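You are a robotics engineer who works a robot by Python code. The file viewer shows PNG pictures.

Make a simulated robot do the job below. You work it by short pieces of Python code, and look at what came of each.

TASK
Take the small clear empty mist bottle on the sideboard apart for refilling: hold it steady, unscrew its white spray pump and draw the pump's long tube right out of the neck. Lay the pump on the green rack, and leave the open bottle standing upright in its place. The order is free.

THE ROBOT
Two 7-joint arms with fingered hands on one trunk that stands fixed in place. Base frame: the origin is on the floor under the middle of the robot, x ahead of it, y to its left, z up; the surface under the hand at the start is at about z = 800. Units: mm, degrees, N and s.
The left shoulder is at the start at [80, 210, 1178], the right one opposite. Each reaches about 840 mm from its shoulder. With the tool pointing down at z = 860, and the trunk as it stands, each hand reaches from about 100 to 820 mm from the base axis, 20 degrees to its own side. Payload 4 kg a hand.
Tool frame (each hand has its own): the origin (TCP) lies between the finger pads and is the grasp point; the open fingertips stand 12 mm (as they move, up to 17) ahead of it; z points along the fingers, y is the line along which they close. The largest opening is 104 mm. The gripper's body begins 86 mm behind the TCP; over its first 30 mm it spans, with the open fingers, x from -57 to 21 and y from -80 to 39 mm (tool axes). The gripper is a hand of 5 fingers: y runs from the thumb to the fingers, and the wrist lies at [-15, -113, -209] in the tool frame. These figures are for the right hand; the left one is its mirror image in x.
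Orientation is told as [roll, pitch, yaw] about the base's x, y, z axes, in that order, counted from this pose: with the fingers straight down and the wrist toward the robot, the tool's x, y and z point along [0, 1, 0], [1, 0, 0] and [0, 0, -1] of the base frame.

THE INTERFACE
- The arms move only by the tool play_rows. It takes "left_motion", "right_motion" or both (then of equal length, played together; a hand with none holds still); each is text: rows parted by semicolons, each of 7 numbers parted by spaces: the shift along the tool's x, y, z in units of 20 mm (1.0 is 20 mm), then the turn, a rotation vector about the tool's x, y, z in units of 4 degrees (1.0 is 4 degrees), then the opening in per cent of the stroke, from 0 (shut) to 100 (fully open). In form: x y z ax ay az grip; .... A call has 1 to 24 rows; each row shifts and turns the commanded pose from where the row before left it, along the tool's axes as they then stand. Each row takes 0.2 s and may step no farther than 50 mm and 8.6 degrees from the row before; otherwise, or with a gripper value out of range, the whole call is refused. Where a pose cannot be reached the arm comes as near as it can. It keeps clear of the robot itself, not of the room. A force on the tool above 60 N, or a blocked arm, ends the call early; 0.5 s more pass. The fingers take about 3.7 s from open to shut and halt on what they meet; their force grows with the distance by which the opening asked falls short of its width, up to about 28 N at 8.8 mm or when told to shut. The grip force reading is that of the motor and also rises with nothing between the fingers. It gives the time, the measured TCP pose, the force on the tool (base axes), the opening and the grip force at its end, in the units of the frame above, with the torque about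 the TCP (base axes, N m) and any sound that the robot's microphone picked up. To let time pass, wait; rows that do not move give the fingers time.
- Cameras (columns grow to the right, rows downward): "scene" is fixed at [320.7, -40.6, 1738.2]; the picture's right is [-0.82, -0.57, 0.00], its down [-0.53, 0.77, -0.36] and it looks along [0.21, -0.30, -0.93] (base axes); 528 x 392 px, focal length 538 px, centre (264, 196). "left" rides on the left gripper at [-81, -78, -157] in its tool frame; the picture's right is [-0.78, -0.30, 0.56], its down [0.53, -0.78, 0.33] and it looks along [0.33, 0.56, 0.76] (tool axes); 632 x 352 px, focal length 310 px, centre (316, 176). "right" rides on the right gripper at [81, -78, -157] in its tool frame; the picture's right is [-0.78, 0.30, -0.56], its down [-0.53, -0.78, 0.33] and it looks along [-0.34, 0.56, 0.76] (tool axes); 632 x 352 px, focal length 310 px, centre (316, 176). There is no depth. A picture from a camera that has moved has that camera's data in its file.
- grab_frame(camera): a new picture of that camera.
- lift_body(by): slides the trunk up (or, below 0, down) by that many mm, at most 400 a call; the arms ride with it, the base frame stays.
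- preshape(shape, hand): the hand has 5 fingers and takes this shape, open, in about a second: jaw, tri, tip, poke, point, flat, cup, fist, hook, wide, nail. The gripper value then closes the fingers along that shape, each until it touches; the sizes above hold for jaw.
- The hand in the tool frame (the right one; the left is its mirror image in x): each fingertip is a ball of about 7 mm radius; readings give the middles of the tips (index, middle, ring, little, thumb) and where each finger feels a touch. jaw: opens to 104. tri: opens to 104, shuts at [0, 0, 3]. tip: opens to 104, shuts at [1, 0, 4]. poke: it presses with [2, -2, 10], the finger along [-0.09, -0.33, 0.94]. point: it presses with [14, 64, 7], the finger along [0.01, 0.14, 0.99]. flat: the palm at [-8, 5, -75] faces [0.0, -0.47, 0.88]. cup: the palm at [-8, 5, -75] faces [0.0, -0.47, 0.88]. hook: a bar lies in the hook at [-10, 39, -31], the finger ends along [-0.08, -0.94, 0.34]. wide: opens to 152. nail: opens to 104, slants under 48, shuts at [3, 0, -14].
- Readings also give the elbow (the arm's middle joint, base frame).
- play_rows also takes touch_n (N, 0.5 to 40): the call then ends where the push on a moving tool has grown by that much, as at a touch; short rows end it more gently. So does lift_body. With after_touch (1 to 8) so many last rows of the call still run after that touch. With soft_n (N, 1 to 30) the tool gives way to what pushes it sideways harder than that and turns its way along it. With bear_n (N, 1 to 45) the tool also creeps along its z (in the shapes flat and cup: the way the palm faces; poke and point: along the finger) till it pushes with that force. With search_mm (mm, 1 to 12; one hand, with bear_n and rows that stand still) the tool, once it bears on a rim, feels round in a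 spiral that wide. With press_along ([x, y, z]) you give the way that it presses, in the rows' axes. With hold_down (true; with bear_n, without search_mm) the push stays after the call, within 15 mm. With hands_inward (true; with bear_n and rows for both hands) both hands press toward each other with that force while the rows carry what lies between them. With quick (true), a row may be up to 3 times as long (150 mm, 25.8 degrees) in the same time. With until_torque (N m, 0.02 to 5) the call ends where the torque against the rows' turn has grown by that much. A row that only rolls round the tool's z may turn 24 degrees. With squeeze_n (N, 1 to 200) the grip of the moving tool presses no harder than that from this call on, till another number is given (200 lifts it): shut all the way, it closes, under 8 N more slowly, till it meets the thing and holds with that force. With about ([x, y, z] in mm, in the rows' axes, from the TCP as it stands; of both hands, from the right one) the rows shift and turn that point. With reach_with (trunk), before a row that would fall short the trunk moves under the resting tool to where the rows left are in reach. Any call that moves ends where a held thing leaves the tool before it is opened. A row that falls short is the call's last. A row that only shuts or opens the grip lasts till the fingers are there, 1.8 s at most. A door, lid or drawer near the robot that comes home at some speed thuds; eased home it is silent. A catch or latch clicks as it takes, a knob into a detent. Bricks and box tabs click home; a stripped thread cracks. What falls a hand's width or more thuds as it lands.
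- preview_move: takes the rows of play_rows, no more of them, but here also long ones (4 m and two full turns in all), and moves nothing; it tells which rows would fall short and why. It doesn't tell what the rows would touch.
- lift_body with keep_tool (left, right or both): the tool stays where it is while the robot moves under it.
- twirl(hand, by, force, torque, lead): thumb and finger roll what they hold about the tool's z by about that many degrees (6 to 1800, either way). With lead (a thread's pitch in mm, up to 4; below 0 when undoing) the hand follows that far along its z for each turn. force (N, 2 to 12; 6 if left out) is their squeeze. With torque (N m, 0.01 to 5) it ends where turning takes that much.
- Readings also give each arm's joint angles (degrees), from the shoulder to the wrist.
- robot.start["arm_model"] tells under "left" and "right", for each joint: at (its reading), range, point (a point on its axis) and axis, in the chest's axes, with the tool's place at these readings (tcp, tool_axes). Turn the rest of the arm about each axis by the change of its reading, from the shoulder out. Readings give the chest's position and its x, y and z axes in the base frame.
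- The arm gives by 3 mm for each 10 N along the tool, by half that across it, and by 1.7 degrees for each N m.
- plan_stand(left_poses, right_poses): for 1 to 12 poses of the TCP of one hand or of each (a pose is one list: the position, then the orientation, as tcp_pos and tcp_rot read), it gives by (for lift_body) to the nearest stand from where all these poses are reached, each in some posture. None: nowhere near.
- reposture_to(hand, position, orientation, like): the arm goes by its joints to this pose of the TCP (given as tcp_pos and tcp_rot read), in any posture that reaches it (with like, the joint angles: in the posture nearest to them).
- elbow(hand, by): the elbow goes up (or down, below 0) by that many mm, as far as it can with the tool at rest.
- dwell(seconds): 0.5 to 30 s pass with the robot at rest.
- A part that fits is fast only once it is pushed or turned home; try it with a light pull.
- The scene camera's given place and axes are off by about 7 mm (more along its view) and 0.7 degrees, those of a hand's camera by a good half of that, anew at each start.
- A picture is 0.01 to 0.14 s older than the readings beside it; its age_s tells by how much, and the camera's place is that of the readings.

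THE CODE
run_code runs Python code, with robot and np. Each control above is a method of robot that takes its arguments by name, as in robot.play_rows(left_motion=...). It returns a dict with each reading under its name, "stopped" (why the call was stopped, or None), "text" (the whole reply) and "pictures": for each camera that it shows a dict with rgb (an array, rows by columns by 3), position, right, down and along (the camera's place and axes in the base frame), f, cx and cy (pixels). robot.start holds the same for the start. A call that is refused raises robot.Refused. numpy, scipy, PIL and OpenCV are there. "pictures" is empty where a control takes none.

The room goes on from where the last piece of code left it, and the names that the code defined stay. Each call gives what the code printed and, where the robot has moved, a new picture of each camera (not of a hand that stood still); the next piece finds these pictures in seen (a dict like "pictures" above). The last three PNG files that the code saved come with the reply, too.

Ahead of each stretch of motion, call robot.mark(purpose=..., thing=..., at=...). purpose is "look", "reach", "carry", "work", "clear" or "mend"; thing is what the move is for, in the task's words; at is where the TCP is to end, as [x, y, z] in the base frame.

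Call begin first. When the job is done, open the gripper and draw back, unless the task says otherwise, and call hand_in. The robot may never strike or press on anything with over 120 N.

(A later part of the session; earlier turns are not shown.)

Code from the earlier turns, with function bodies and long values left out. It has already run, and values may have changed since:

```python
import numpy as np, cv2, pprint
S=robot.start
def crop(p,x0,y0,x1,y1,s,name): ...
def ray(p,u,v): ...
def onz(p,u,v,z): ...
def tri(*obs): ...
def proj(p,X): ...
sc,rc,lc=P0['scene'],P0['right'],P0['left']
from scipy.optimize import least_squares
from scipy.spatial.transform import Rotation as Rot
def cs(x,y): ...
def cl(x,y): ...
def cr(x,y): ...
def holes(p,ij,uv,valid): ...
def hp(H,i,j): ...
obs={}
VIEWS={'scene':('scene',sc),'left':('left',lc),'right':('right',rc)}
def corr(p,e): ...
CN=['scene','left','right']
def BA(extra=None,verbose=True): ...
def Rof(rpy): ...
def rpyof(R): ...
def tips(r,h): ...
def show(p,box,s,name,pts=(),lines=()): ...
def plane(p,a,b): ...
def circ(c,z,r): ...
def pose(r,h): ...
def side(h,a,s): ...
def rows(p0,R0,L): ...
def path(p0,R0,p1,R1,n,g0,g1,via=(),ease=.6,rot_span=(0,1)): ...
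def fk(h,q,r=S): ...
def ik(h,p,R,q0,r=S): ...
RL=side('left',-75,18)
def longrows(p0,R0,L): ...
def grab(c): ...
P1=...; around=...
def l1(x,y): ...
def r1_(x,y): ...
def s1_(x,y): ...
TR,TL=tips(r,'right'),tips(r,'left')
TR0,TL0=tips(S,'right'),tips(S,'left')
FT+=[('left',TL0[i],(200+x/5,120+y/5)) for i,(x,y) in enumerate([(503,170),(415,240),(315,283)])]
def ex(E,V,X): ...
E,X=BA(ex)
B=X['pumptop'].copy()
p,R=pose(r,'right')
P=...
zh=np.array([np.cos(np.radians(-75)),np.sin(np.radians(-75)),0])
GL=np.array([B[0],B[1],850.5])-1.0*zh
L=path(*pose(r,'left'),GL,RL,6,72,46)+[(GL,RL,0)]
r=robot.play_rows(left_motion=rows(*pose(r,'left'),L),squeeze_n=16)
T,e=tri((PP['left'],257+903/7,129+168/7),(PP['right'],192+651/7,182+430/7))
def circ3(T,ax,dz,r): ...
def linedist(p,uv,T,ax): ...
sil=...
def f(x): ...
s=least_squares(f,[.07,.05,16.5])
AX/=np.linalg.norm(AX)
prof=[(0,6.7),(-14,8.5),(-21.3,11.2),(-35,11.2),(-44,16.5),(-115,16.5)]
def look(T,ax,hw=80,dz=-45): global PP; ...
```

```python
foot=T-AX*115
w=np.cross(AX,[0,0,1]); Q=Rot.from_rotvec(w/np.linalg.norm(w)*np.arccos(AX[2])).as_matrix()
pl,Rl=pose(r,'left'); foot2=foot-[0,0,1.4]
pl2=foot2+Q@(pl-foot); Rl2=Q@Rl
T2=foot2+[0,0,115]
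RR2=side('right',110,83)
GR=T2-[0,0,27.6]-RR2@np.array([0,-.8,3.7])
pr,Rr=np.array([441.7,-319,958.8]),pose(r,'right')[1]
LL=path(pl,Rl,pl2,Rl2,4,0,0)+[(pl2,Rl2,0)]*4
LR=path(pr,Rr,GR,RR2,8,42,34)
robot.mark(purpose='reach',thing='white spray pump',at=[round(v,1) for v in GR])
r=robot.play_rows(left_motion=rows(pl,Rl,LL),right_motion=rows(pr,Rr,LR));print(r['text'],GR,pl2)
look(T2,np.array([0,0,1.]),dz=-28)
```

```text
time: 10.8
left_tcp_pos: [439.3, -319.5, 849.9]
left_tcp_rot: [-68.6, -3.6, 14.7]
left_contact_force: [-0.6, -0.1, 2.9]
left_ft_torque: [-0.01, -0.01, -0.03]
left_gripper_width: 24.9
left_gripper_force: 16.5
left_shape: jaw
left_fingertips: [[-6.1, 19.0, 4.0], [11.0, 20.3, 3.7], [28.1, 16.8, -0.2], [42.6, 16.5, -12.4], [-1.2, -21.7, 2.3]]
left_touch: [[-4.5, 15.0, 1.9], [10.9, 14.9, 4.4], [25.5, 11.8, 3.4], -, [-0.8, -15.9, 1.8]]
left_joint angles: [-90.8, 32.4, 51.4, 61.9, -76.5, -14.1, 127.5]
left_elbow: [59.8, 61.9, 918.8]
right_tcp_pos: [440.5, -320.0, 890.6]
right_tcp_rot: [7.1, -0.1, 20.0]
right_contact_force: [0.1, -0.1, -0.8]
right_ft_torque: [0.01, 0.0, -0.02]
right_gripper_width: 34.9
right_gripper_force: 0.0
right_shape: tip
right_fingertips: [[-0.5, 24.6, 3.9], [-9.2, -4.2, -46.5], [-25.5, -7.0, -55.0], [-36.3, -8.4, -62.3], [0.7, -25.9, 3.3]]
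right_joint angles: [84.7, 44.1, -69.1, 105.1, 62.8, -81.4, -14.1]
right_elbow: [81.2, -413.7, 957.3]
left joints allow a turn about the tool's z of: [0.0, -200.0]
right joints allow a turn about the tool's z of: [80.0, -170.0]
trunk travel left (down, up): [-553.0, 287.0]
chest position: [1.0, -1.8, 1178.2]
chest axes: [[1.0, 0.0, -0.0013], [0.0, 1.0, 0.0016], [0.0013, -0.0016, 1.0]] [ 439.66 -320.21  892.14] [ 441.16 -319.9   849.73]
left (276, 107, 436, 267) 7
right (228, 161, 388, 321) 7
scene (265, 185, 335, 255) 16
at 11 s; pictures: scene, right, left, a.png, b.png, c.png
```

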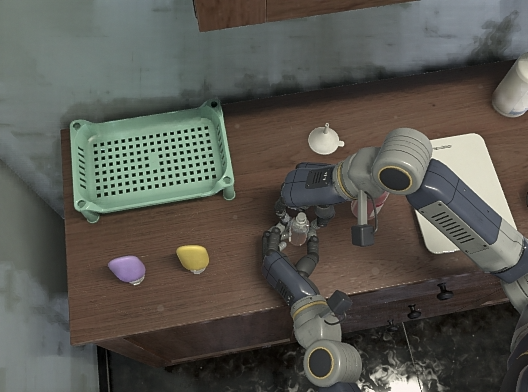

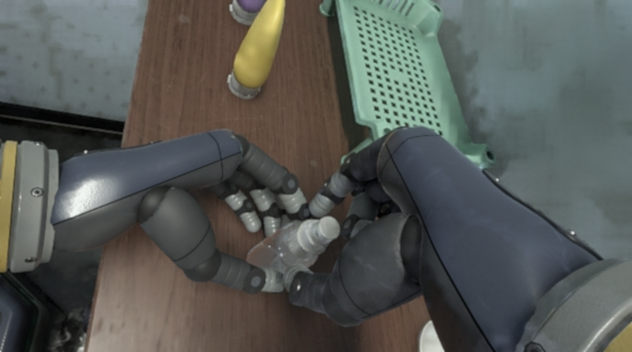

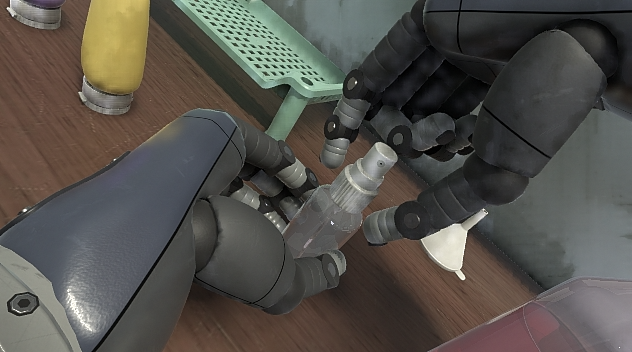

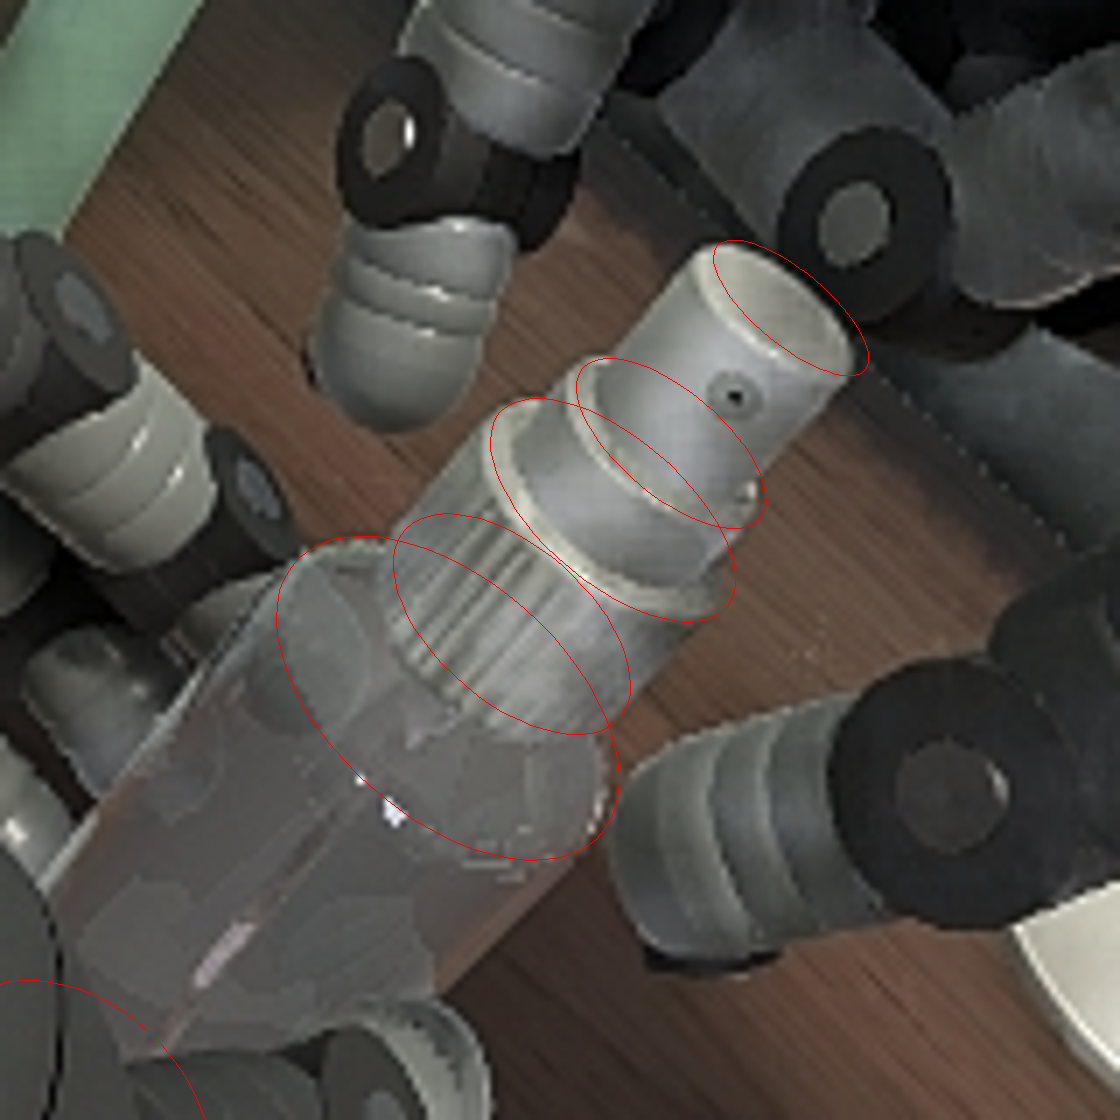

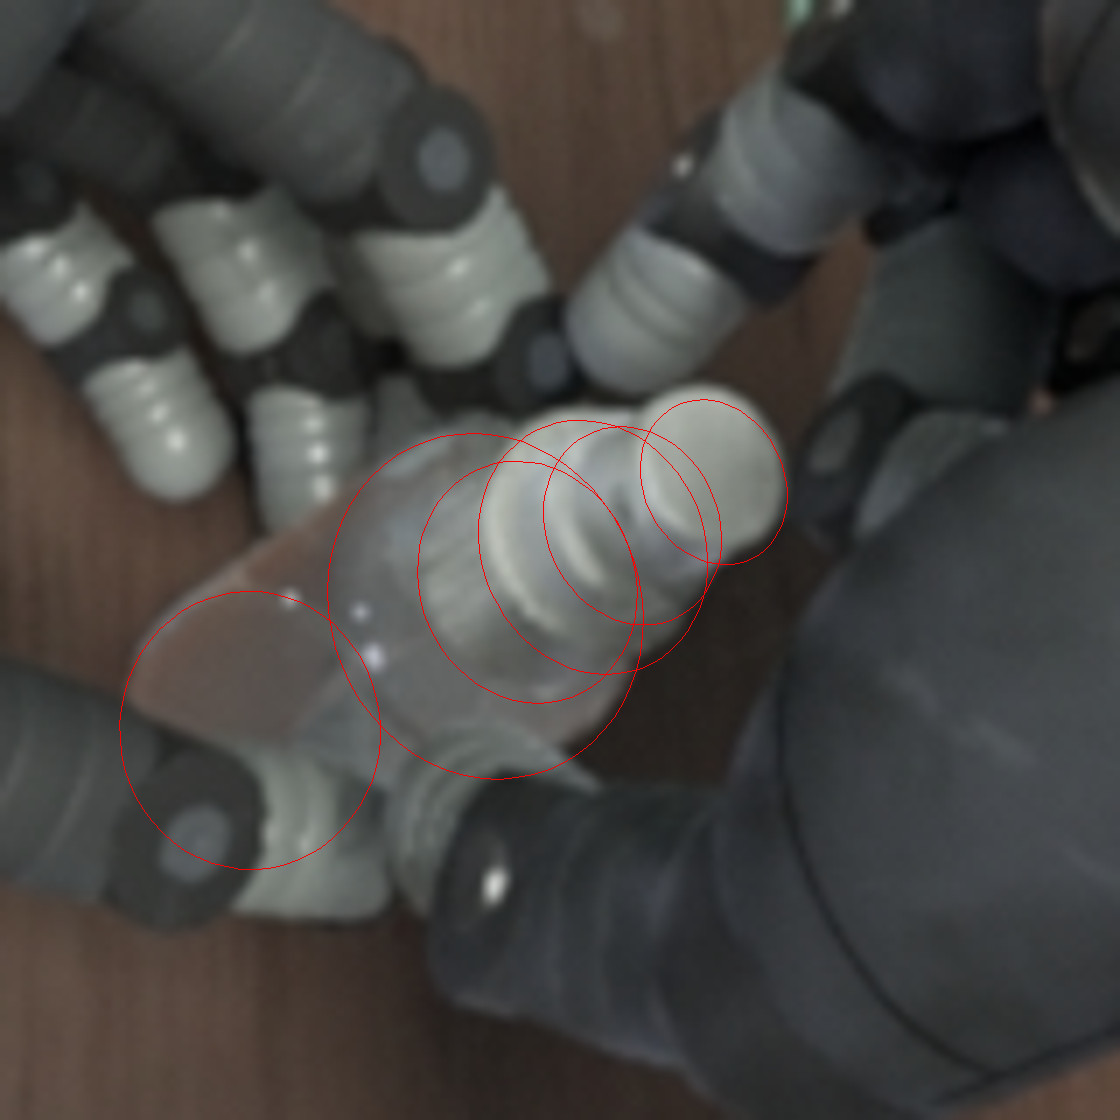

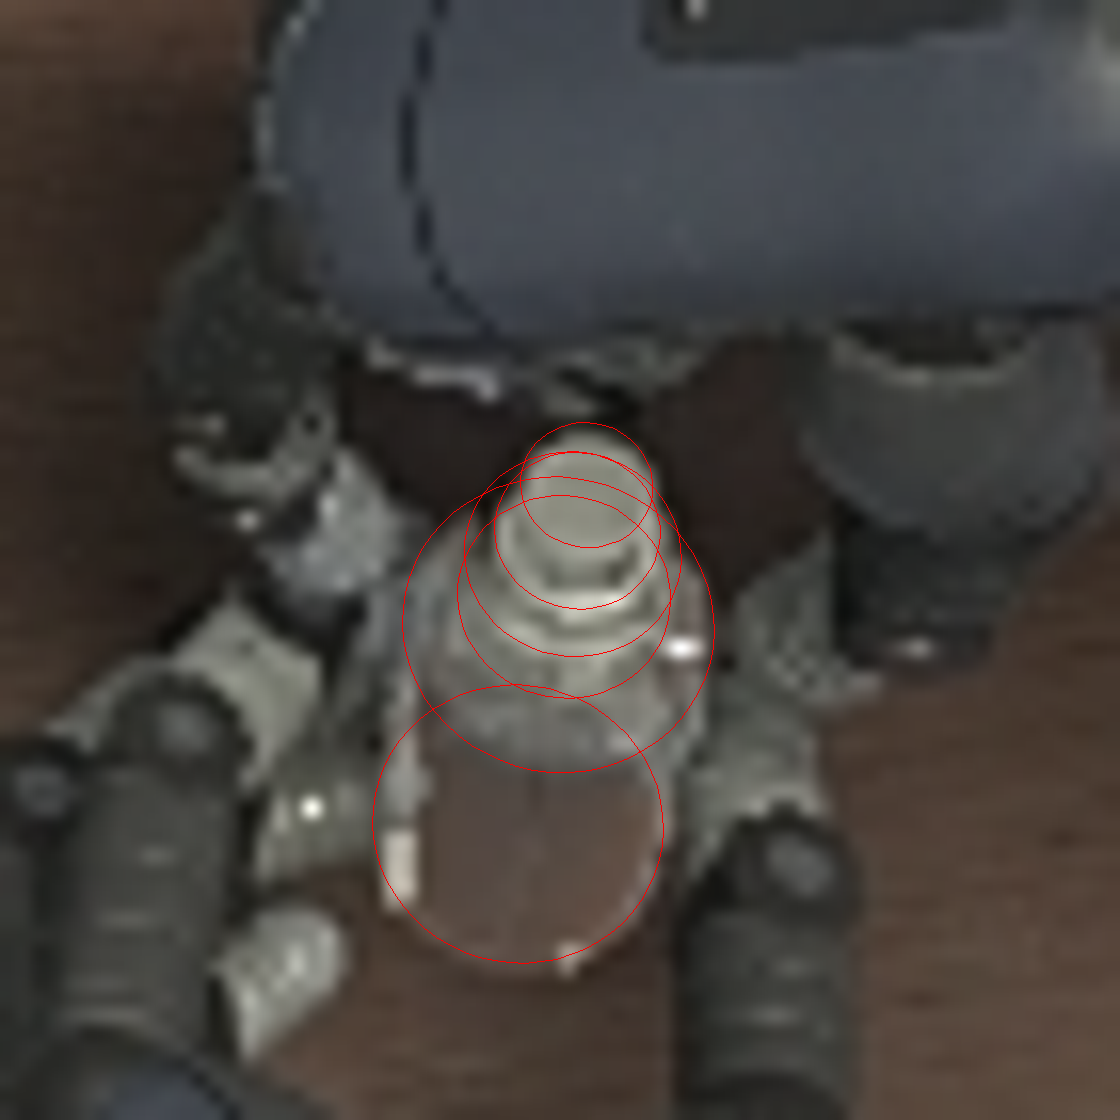

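```python
T,e=tri((PP['left'],276+772/7,107+312/7),(PP['right'],228+713/7,161+468/7));print(T,e)
p,R=pose(r,'right'); c=R.T@(T-[0,0,28]-p); print('collar in tool',c)
if np.abs(c-[0,-.7,3.6]).max()<2.2:
    robot.mark(purpose='work',thing='white spray pump',at=[round(v,1) for v in p])
    r=robot.twirl(hand='right',by=-90,force=11,lead=-3);print(r['text'])
    look(T,np.array([0,0,1.]),dz=-28)
```

```text
[ 440.2 -319.9  914.5] [0.3, 0.3]
collar in tool [-0.31 -0.25  4.09]
time: 24.4
left_tcp_pos: [439.8, -319.6, 849.7]
left_tcp_rot: [-68.6, -3.7, 14.7]
left_contact_force: [0.3, 0.2, 2.8]
left_mean force: [-1.48, -0.59, 3.36]
left_ft_torque: [0.03, -0.04, 0.01]
left_gripper_width: 23.4
left_gripper_force: 16.3
left_shape: jaw
left_fingertips: [[-6.1, 19.0, 4.0], [11.0, 20.3, 3.7], [28.1, 16.6, 0.1], [42.6, 16.5, -12.4], [-2.7, -21.0, 2.6]]
left_touch: [[-6.4, 14.8, 1.6], [10.8, 15.2, 5.1], [26.0, 11.9, 4.1], -, [-1.0, -16.2, 1.5]]
left_joint angles: [-90.8, 32.4, 51.4, 61.9, -76.5, -14.2, 127.3]
left_elbow: [59.8, 61.9, 918.8]
right_tcp_pos: [445.1, -319.5, 892.5]
right_tcp_rot: [3.6, -5.8, 79.2]
right_contact_force: [0.4, -0.2, 0.0]
right_mean force: [1.69, 0.28, -0.01]
right_ft_torque: [0.01, 0.0, 0.04]
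right_gripper_width: 25.3
right_gripper_force: 0.0
right_shape: tip
right_fingertips: [[0.0, 21.1, 4.1], [-9.0, -4.0, -47.5], [-24.8, -5.5, -57.5], [-37.0, -8.3, -61.9], [-0.5, -21.1, 3.2]]
right_joint angles: [58.9, 47.7, -42.5, 75.8, 78.5, -110.5, -75.3]
right_elbow: [177.2, -398.9, 965.3]
trunk travel left (down, up): [-553.0, 287.0]
chest position: [1.5, -1.8, 1177.5]
chest axes: [[1.0, 0.0, -0.0018], [0.0, 1.0, 0.0016], [0.0018, -0.0016, 1.0]]
fingers rolled: -90.0
strokes: 3
left (274, 107, 434, 267) 7
right (221, 162, 381, 322) 7
scene (264, 185, 334, 255) 16
at 24 s; pictures: scene, right, a.png, b.png, c.png
```

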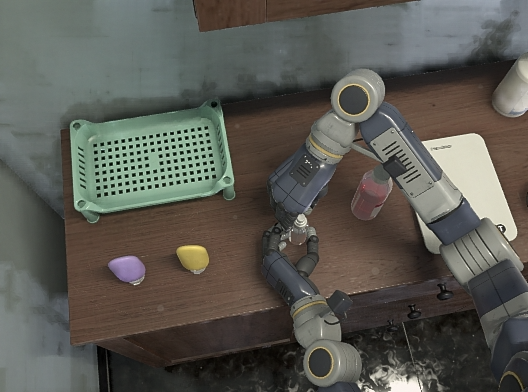

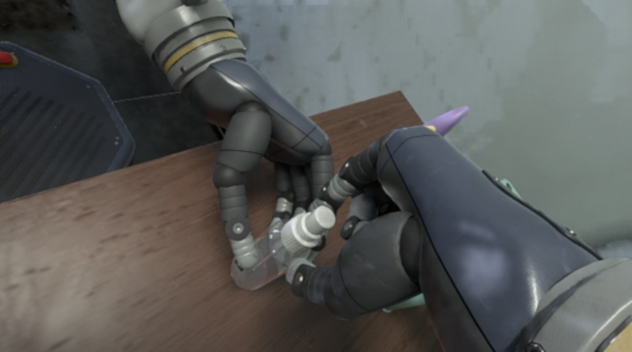

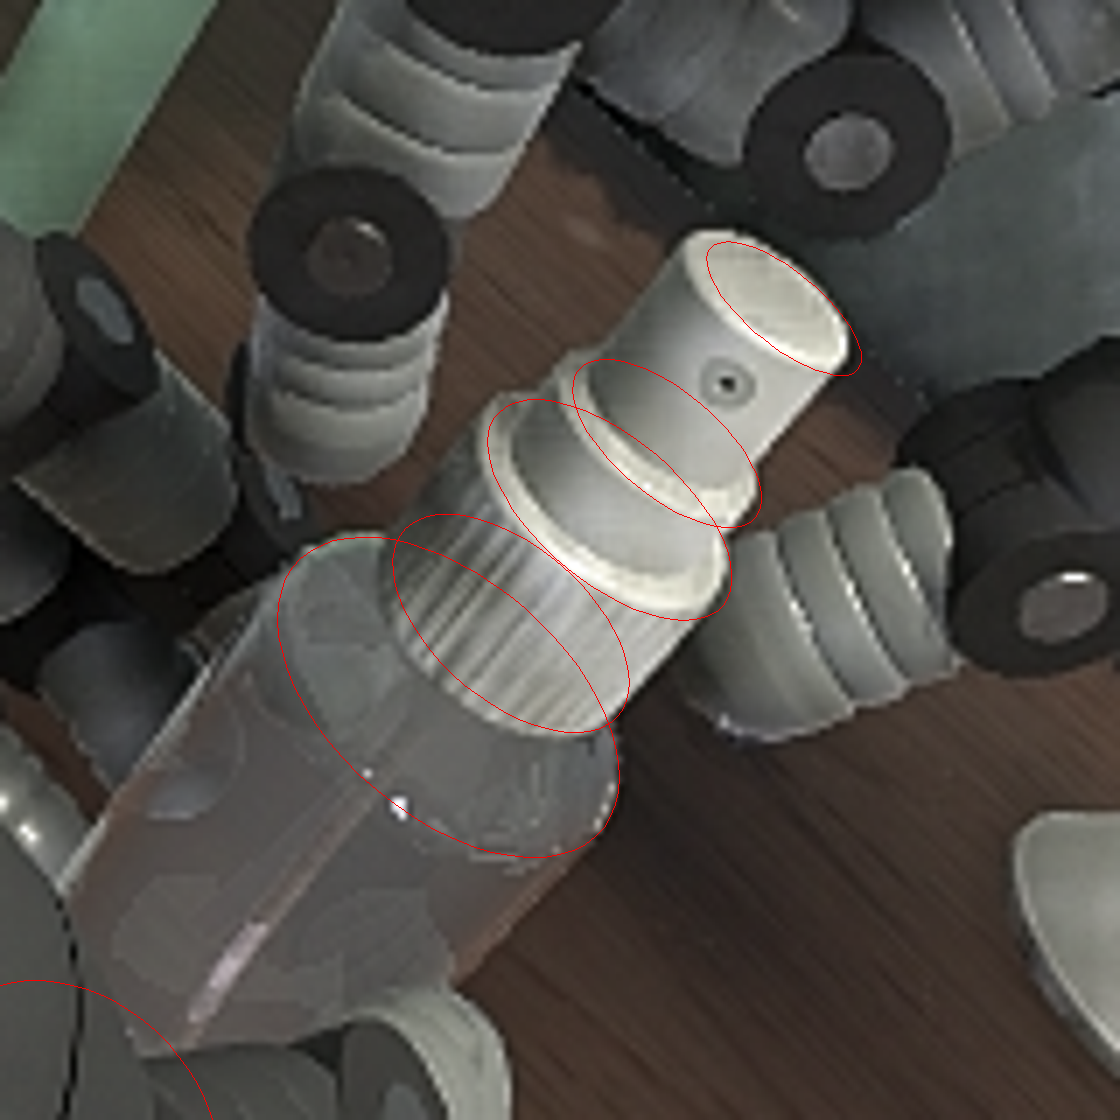

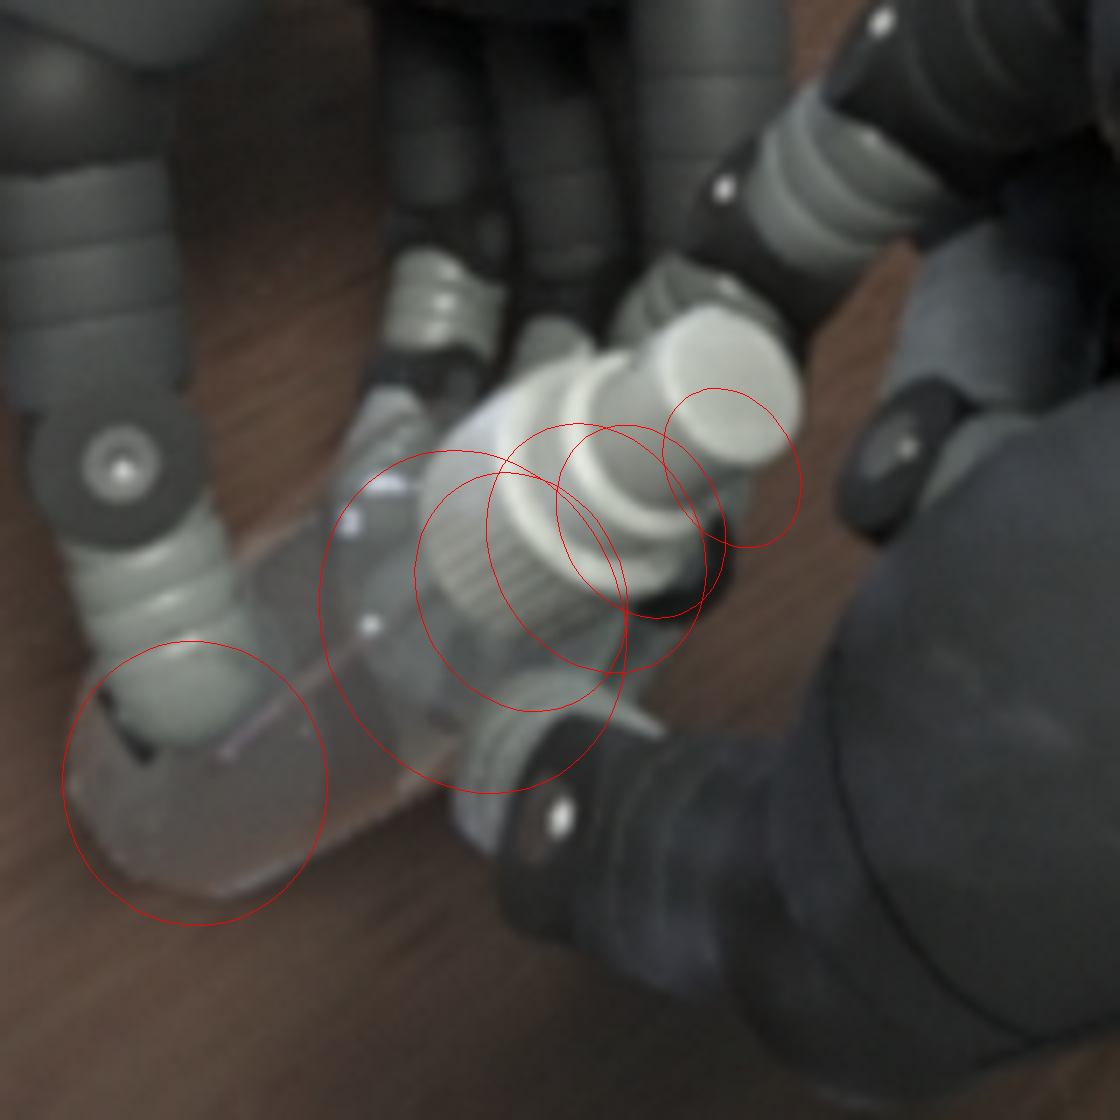

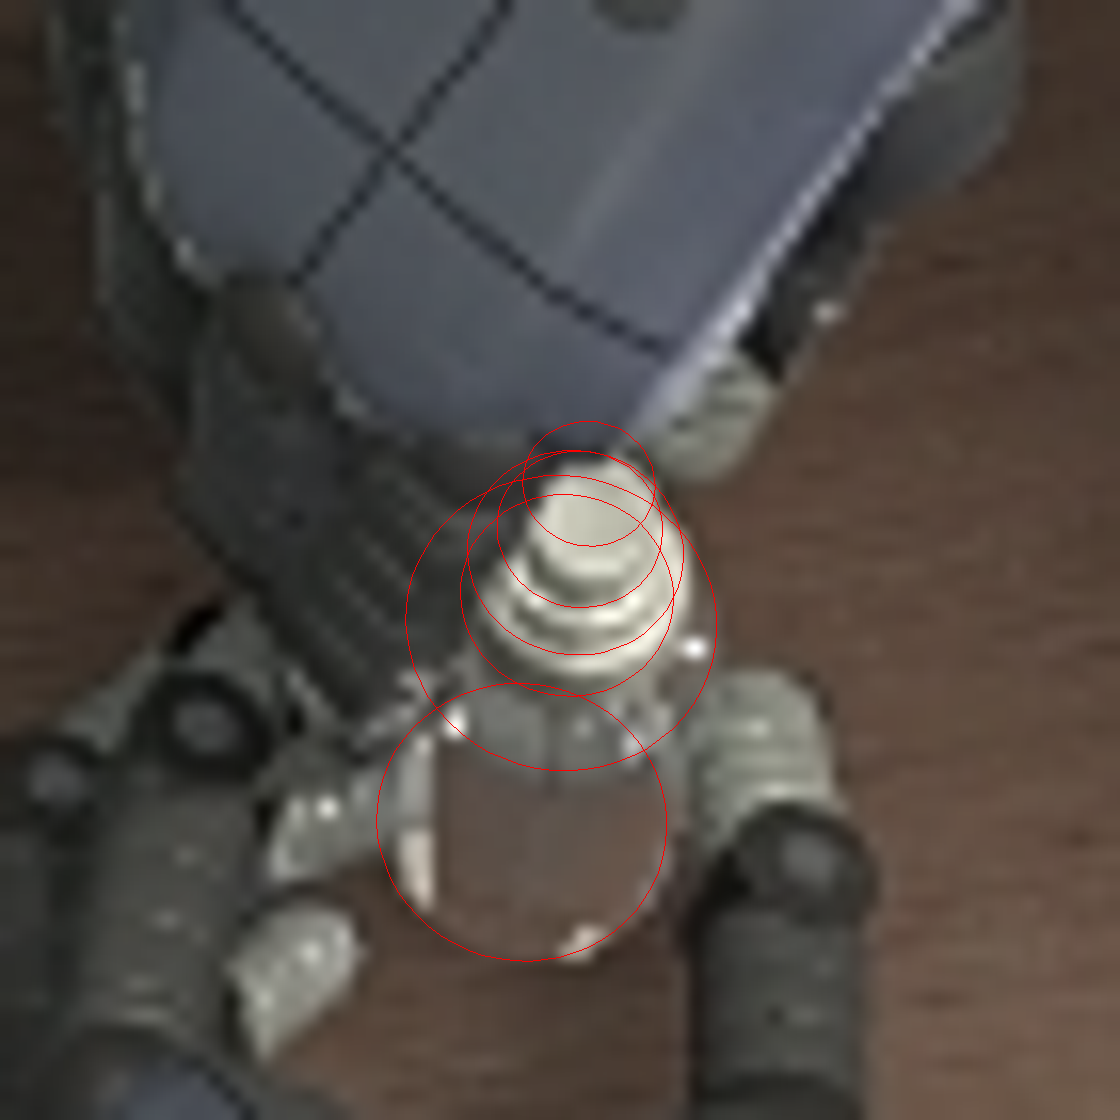

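```python
T,e=tri((PP['left'],274+767/7,107+298/7),(PP['right'],221+730/7,162+386/7));print(T,e)
print(tri((PP['left'],274+767/7,107+298/7),(PP['scene'],264+590/16,185+517/16)))
p,R=pose(r,'right'); c=R.T@(T-[0,0,28]-p); print('collar in tool',c)
pl,Rl=pose(r,'left'); print('top in left tool',Rl.T@(T-pl))
print([k for k in r.keys()]); print(r['stopped'])
crop(PP['left'],200,40,560,320,3,'a.png'); crop(PP['right'],180,110,420,330,5,'b.png'); crop(PP['scene'],230,40,528,392,3,'c.png')
```

```text
[ 437.  -315.1  917. ] [0.8, 0.8]
(array([ 437.9, -316.5,  915.8]), [0.0, 0.0])
collar in tool [8.53 2.44 4.31]
top in left tool [-60.78   2.78 -29.26]
['stopped', 'text', 'time', 'left_tcp_pos', 'left_tcp_rot', 'left_contact_force', 'left_mean force', 'left_ft_torque', 'left_gripper_width', 'left_gripper_force', 'left_shape', 'left_fingertips', 'left_touch', 'left_joint angles', 'left_elbow', 'right_tcp_pos', 'right_tcp_rot', 'right_contact_force', 'right_mean force', 'right_ft_torque', 'right_gripper_width', 'right_gripper_force', 'right_shape', 'right_fingertips', 'right_joint angles', 'right_elbow', 'trunk travel left (down, up)', 'chest position', 'chest axes', 'fingers rolled', 'strokes', 'pictures']
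None
at 24 s; pictures: a.png, b.png, c.png
```

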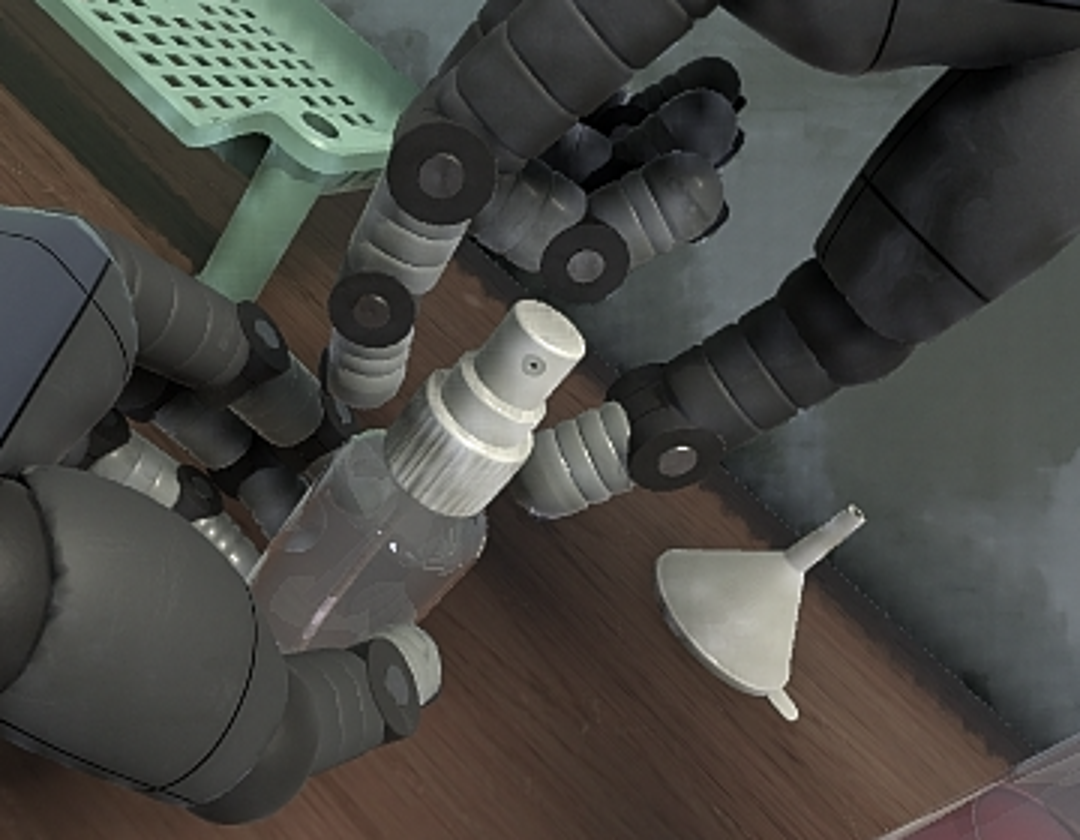

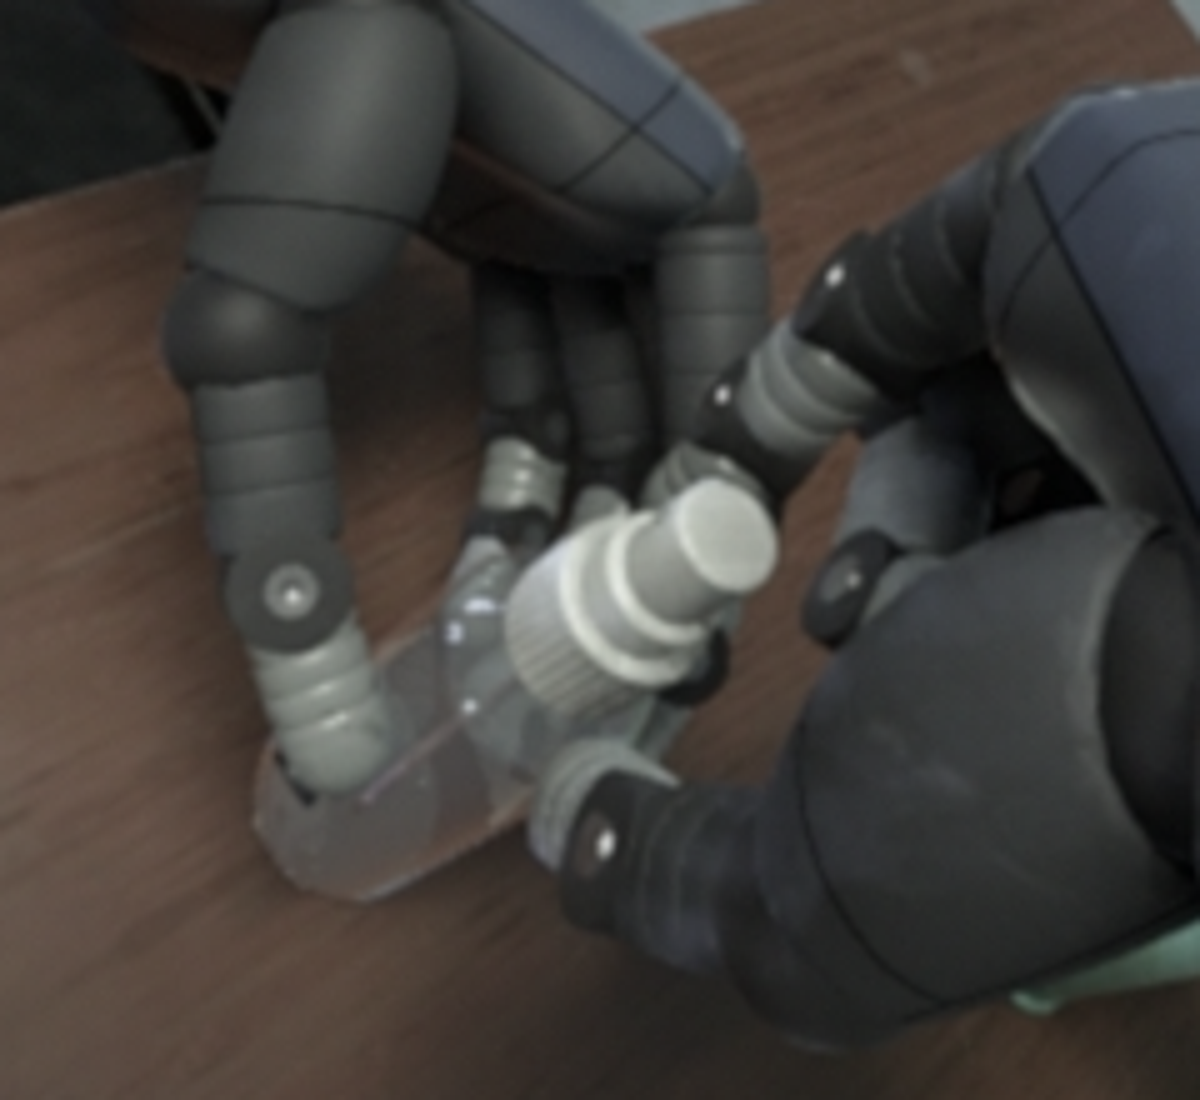

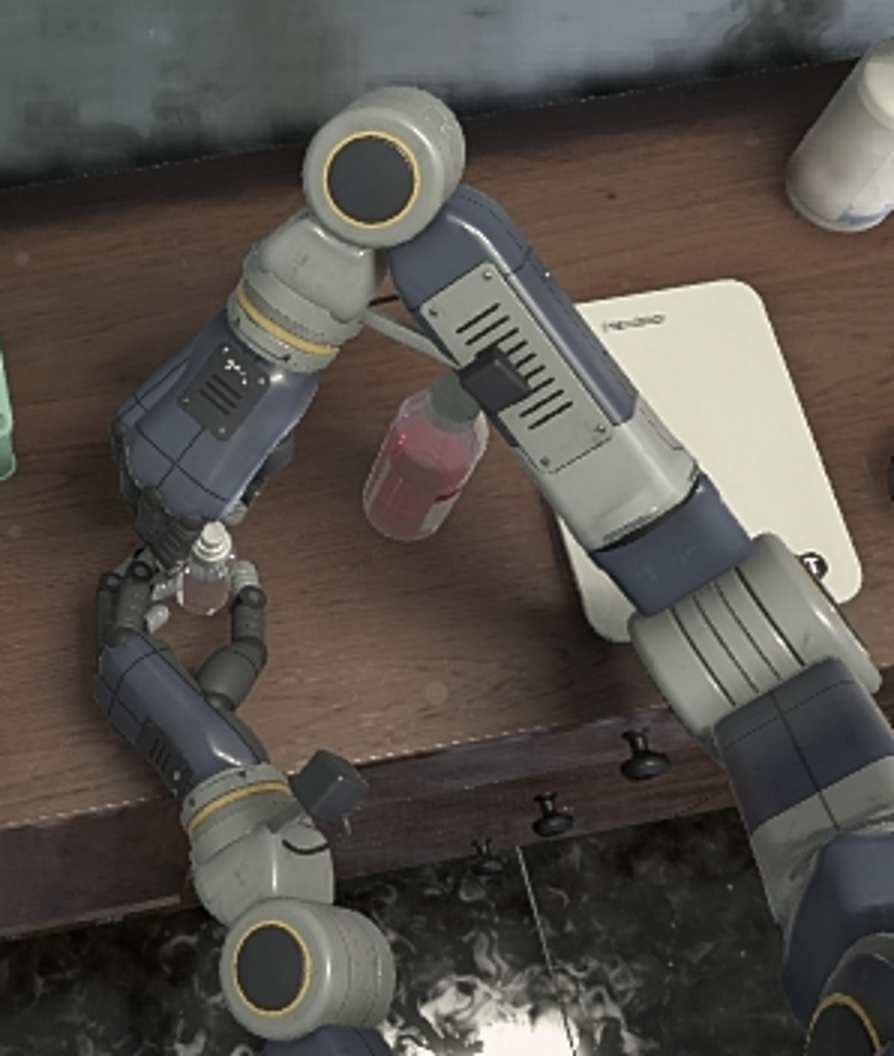

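```python
T=np.array([437.5,-315.8,916.3])
pl,Rl=pose(r,'left'); gp=pl+Rl@np.array([0,-1.5,1.0]); AX=(T-gp)/np.linalg.norm(T-gp); print(AX)
def align(ax):
    w=np.cross([0,0,1],ax); return Rot.from_rotvec(w/max(np.linalg.norm(w),1e-9)*np.arccos(ax[2])).as_matrix()
PC=np.array([0,-.3,3.7])
Rg=align(AX)@side('right',105,85); C=T-AX*28; pg=C-Rg@PC
pr,Rr=pose(r,'right')
LR=path(pr,Rr,pg,Rg,9,33,33,via=[pg],ease=.3)
robot.mark(purpose='mend',thing='white spray pump',at=[round(v,1) for v in pg])
r=robot.play_rows(left_motion='; '.join(['0 0 0 0 0 0 0']*9),right_motion=rows(pr,Rr,LR),squeeze_n=23);print(r['text'],pg,rpyof(Rg))
look(T,AX,dz=-28)
```

```text
[-0.02  0.08  1.  ]
time: 26.6
left_tcp_pos: [439.5, -319.6, 849.5]
left_tcp_rot: [-68.6, -3.7, 14.7]
left_contact_force: [-0.1, -0.4, 2.6]
left_ft_torque: [0.03, -0.04, 0.0]
left_gripper_width: 21.9
left_gripper_force: 22.7
left_shape: jaw
left_fingertips: [[-7.0, 19.8, 3.8], [10.5, 20.3, 4.0], [26.5, 15.2, -1.1], [42.6, 16.5, -12.4], [-1.1, -19.7, 3.5]]
left_touch: [[-6.0, 14.9, 3.3], [10.3, 15.6, 3.9], [25.8, 12.2, 2.1], -, [-1.4, -15.9, 1.3]]
left_joint angles: [-90.7, 32.4, 51.4, 61.8, -76.7, -14.1, 127.5]
left_elbow: [59.8, 61.9, 918.8]
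right_tcp_pos: [436.4, -318.8, 892.2]
right_tcp_rot: [0.6, 0.0, 15.1]
right_contact_force: [0.7, -0.5, 0.1]
right_ft_torque: [0.01, 0.03, 0.03]
right_gripper_width: 30.4
right_gripper_force: 0.0
right_shape: tip
right_fingertips: [[0.0, 24.9, 4.6], [-9.3, -4.4, -46.2], [-25.1, -7.3, -55.4], [-37.0, -8.3, -61.9], [0.2, -25.0, 2.9]]
right_joint angles: [74.9, 29.1, -53.4, 111.8, 42.6, -91.4, -17.4]
right_elbow: [99.6, -342.8, 909.1]
left joints allow a turn about the tool's z of: [0.0, -200.0]
right joints allow a turn about the tool's z of: [80.0, -180.0]
trunk travel left (down, up): [-553.0, 287.0]
chest position: [1.0, -1.5, 1177.9]
chest axes: [[1.0, 0.0, -0.0013], [0.0, 1.0, 0.0014], [0.0013, -0.0014, 1.0]] [ 438.27 -317.87  892.08] [ 0.58  0.2  14.99]
left (273, 106, 433, 266) 7
right (228, 156, 388, 316) 7
scene (265, 187, 335, 257) 16
at 27 s; pictures: scene, right, a.png, b.png, c.png
```

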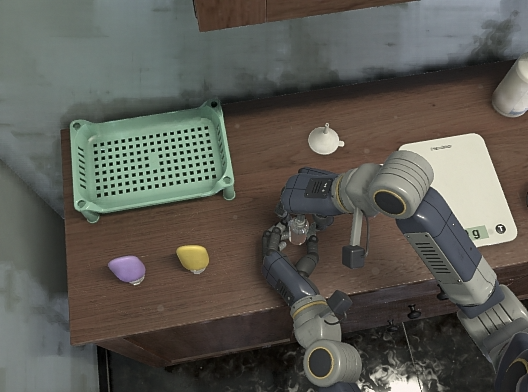

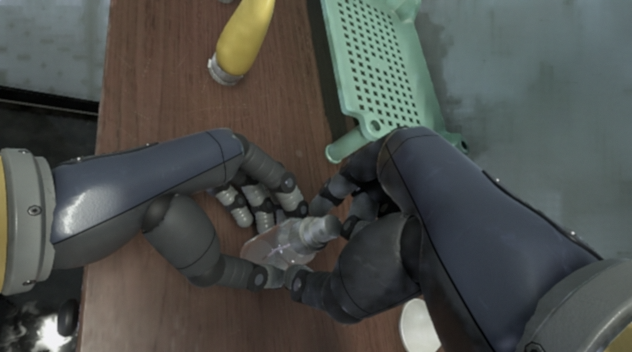

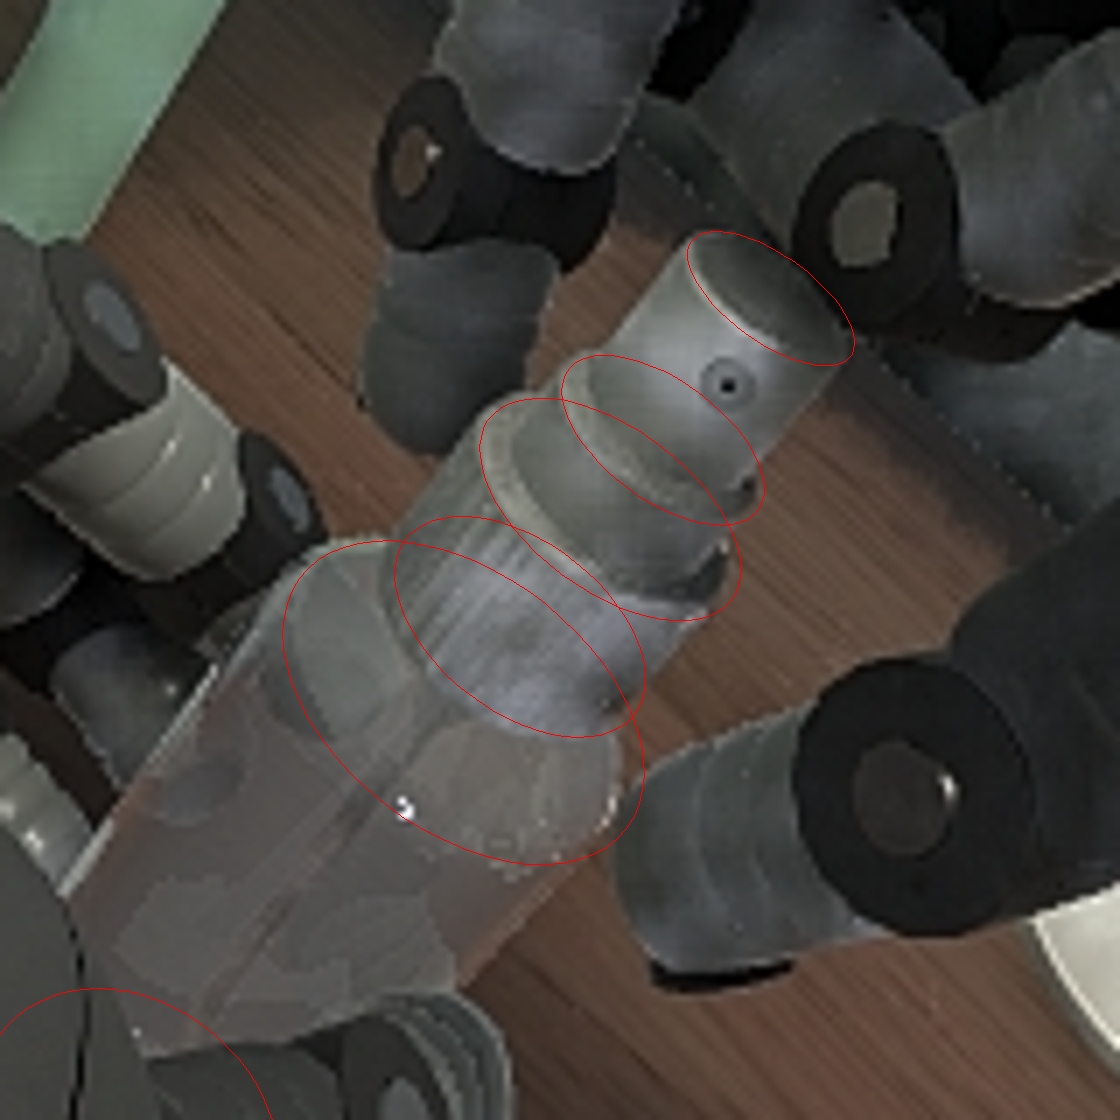

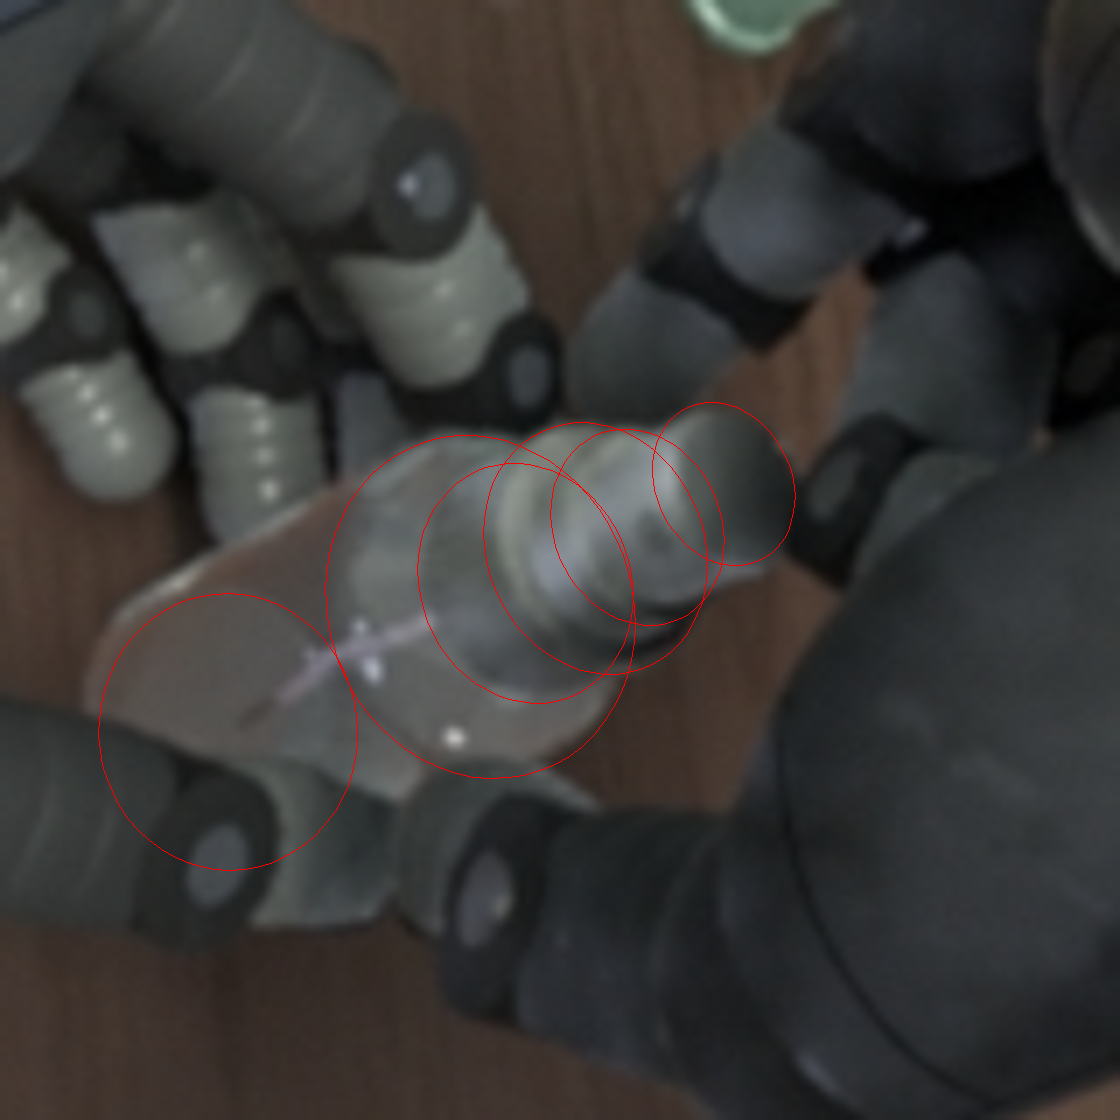

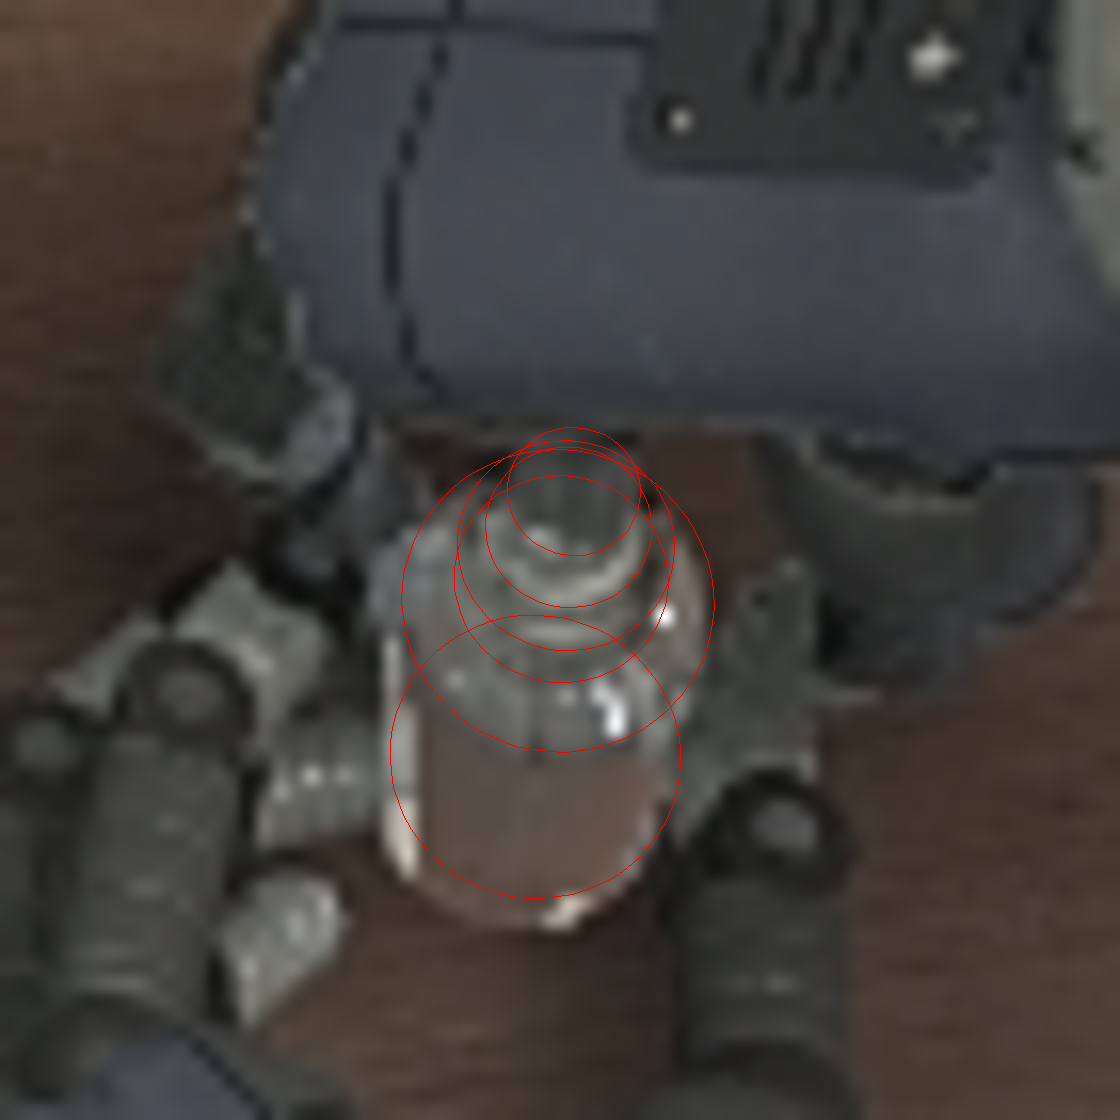

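```python
C,e=tri((PP['left'],*(proj(PP['left'],C)+np.array([-11,-2])/7)),(PP['right'],*(proj(PP['right'],C)+np.array([-3,2])/7)))
pr,Rr=pose(r,'right'); print(C,e,'collar in tool',Rr.T@(C-pr))
AX=np.array([-.02,.04,1]);AX/=np.linalg.norm(AX)
def brief(r):
    for k in ['stopped','time','left_tcp_pos','left_contact_force','left_ft_torque','left_gripper_width','right_tcp_pos','right_tcp_rot','right_contact_force','right_ft_torque','right_gripper_width','right_gripper_force','right_fingertips','right_touch','right_elbow']:
        if k in r: print(k,r[k])
    for k in r:
        if k not in S and not k.startswith(('left','right')): print(k,r[k])
    print('--')
def turn(p,R,C,ax,angs,g,pitch=3.):
    L=[]
    for a in angs:
        Q=Rot.from_rotvec(ax*np.radians(a)).as_matrix(); L.append((C+Q@(p-C)+ax*pitch*a/360,Q@R,g))
    return L
d=Rr.T@(C-pr)-PC; print(d)
p1=pr+Rr@np.array([d[0],d[1],0])*.7
robot.mark(purpose='work',thing='white spray pump',at=[round(v,1) for v in p1])
r=robot.play_rows(right_motion=rows(pr,Rr,[(p1,Rr,27),(p1,Rr,0)]),squeeze_n=26);brief(r)
pr,Rr=pose(r,'right'); C=pr+Rr@PC
if np.linalg.norm(r['right_contact_force'])<5:
    r=robot.play_rows(right_motion=rows(pr,Rr,turn(pr,Rr,C,AX,[4,8,12,16,20,24],0)));brief(r)
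look(C+AX*28,AX,dz=-28)
```

```text
[ 438.3 -317.7  887.7] [0.4, 0.4] collar in tool [0.52 2.12 4.51]
[0.52 2.42 0.81]
stopped None
time 28.1
left_tcp_pos [439.2, -319.1, 849.9]
left_contact_force [-1.4, 2.0, 4.0]
left_ft_torque [-0.02, 0.08, 0.04]
left_gripper_width 21.0
right_tcp_pos [438.8, -317.6, 892.5]
right_tcp_rot [0.5, -0.2, 15.2]
right_contact_force [1.3, -1.3, 0.0]
right_ft_torque [0.0, -0.04, -0.06]
right_gripper_width 13.4
right_gripper_force 26.1
right_fingertips [[0.5, 13.2, 4.3], [-7.5, -3.7, -53.1], [-24.3, -7.3, -62.1], [-36.5, -7.9, -67.0], [0.1, -16.8, 2.7]]
right_touch [[0.9, 9.8, 3.7], None, None, None, [1.0, -11.7, 2.6]]
right_elbow [101.1, -347.1, 911.6]
--
stopped None
time 29.7
left_tcp_pos [439.5, -319.0, 850.1]
left_contact_force [-1.9, 1.7, 4.0]
left_ft_torque [-0.01, 0.01, 0.1]
left_gripper_width 20.9
right_tcp_pos [439.3, -317.6, 892.7]
right_tcp_rot [0.6, 1.0, 38.6]
right_contact_force [1.9, -1.4, 0.6]
right_ft_torque [0.0, -0.1, -0.16]
right_gripper_width 13.7
right_gripper_force 26.0
right_fingertips [[0.5, 13.2, 4.3], [-7.9, -2.1, -58.8], [-25.3, -4.1, -66.1], [-37.0, -5.5, -69.3], [5.1, -17.0, 2.9]]
right_touch [[1.1, 9.6, 4.4], None, None, None, [4.5, -11.7, 2.7]]
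right_elbow [115.8, -380.5, 933.1]
--
left (272, 110, 432, 270) 7
right (228, 159, 388, 319) 7
scene (264, 186, 334, 256) 16
at 30 s; pictures: scene, right, a.png, b.png, c.png
```

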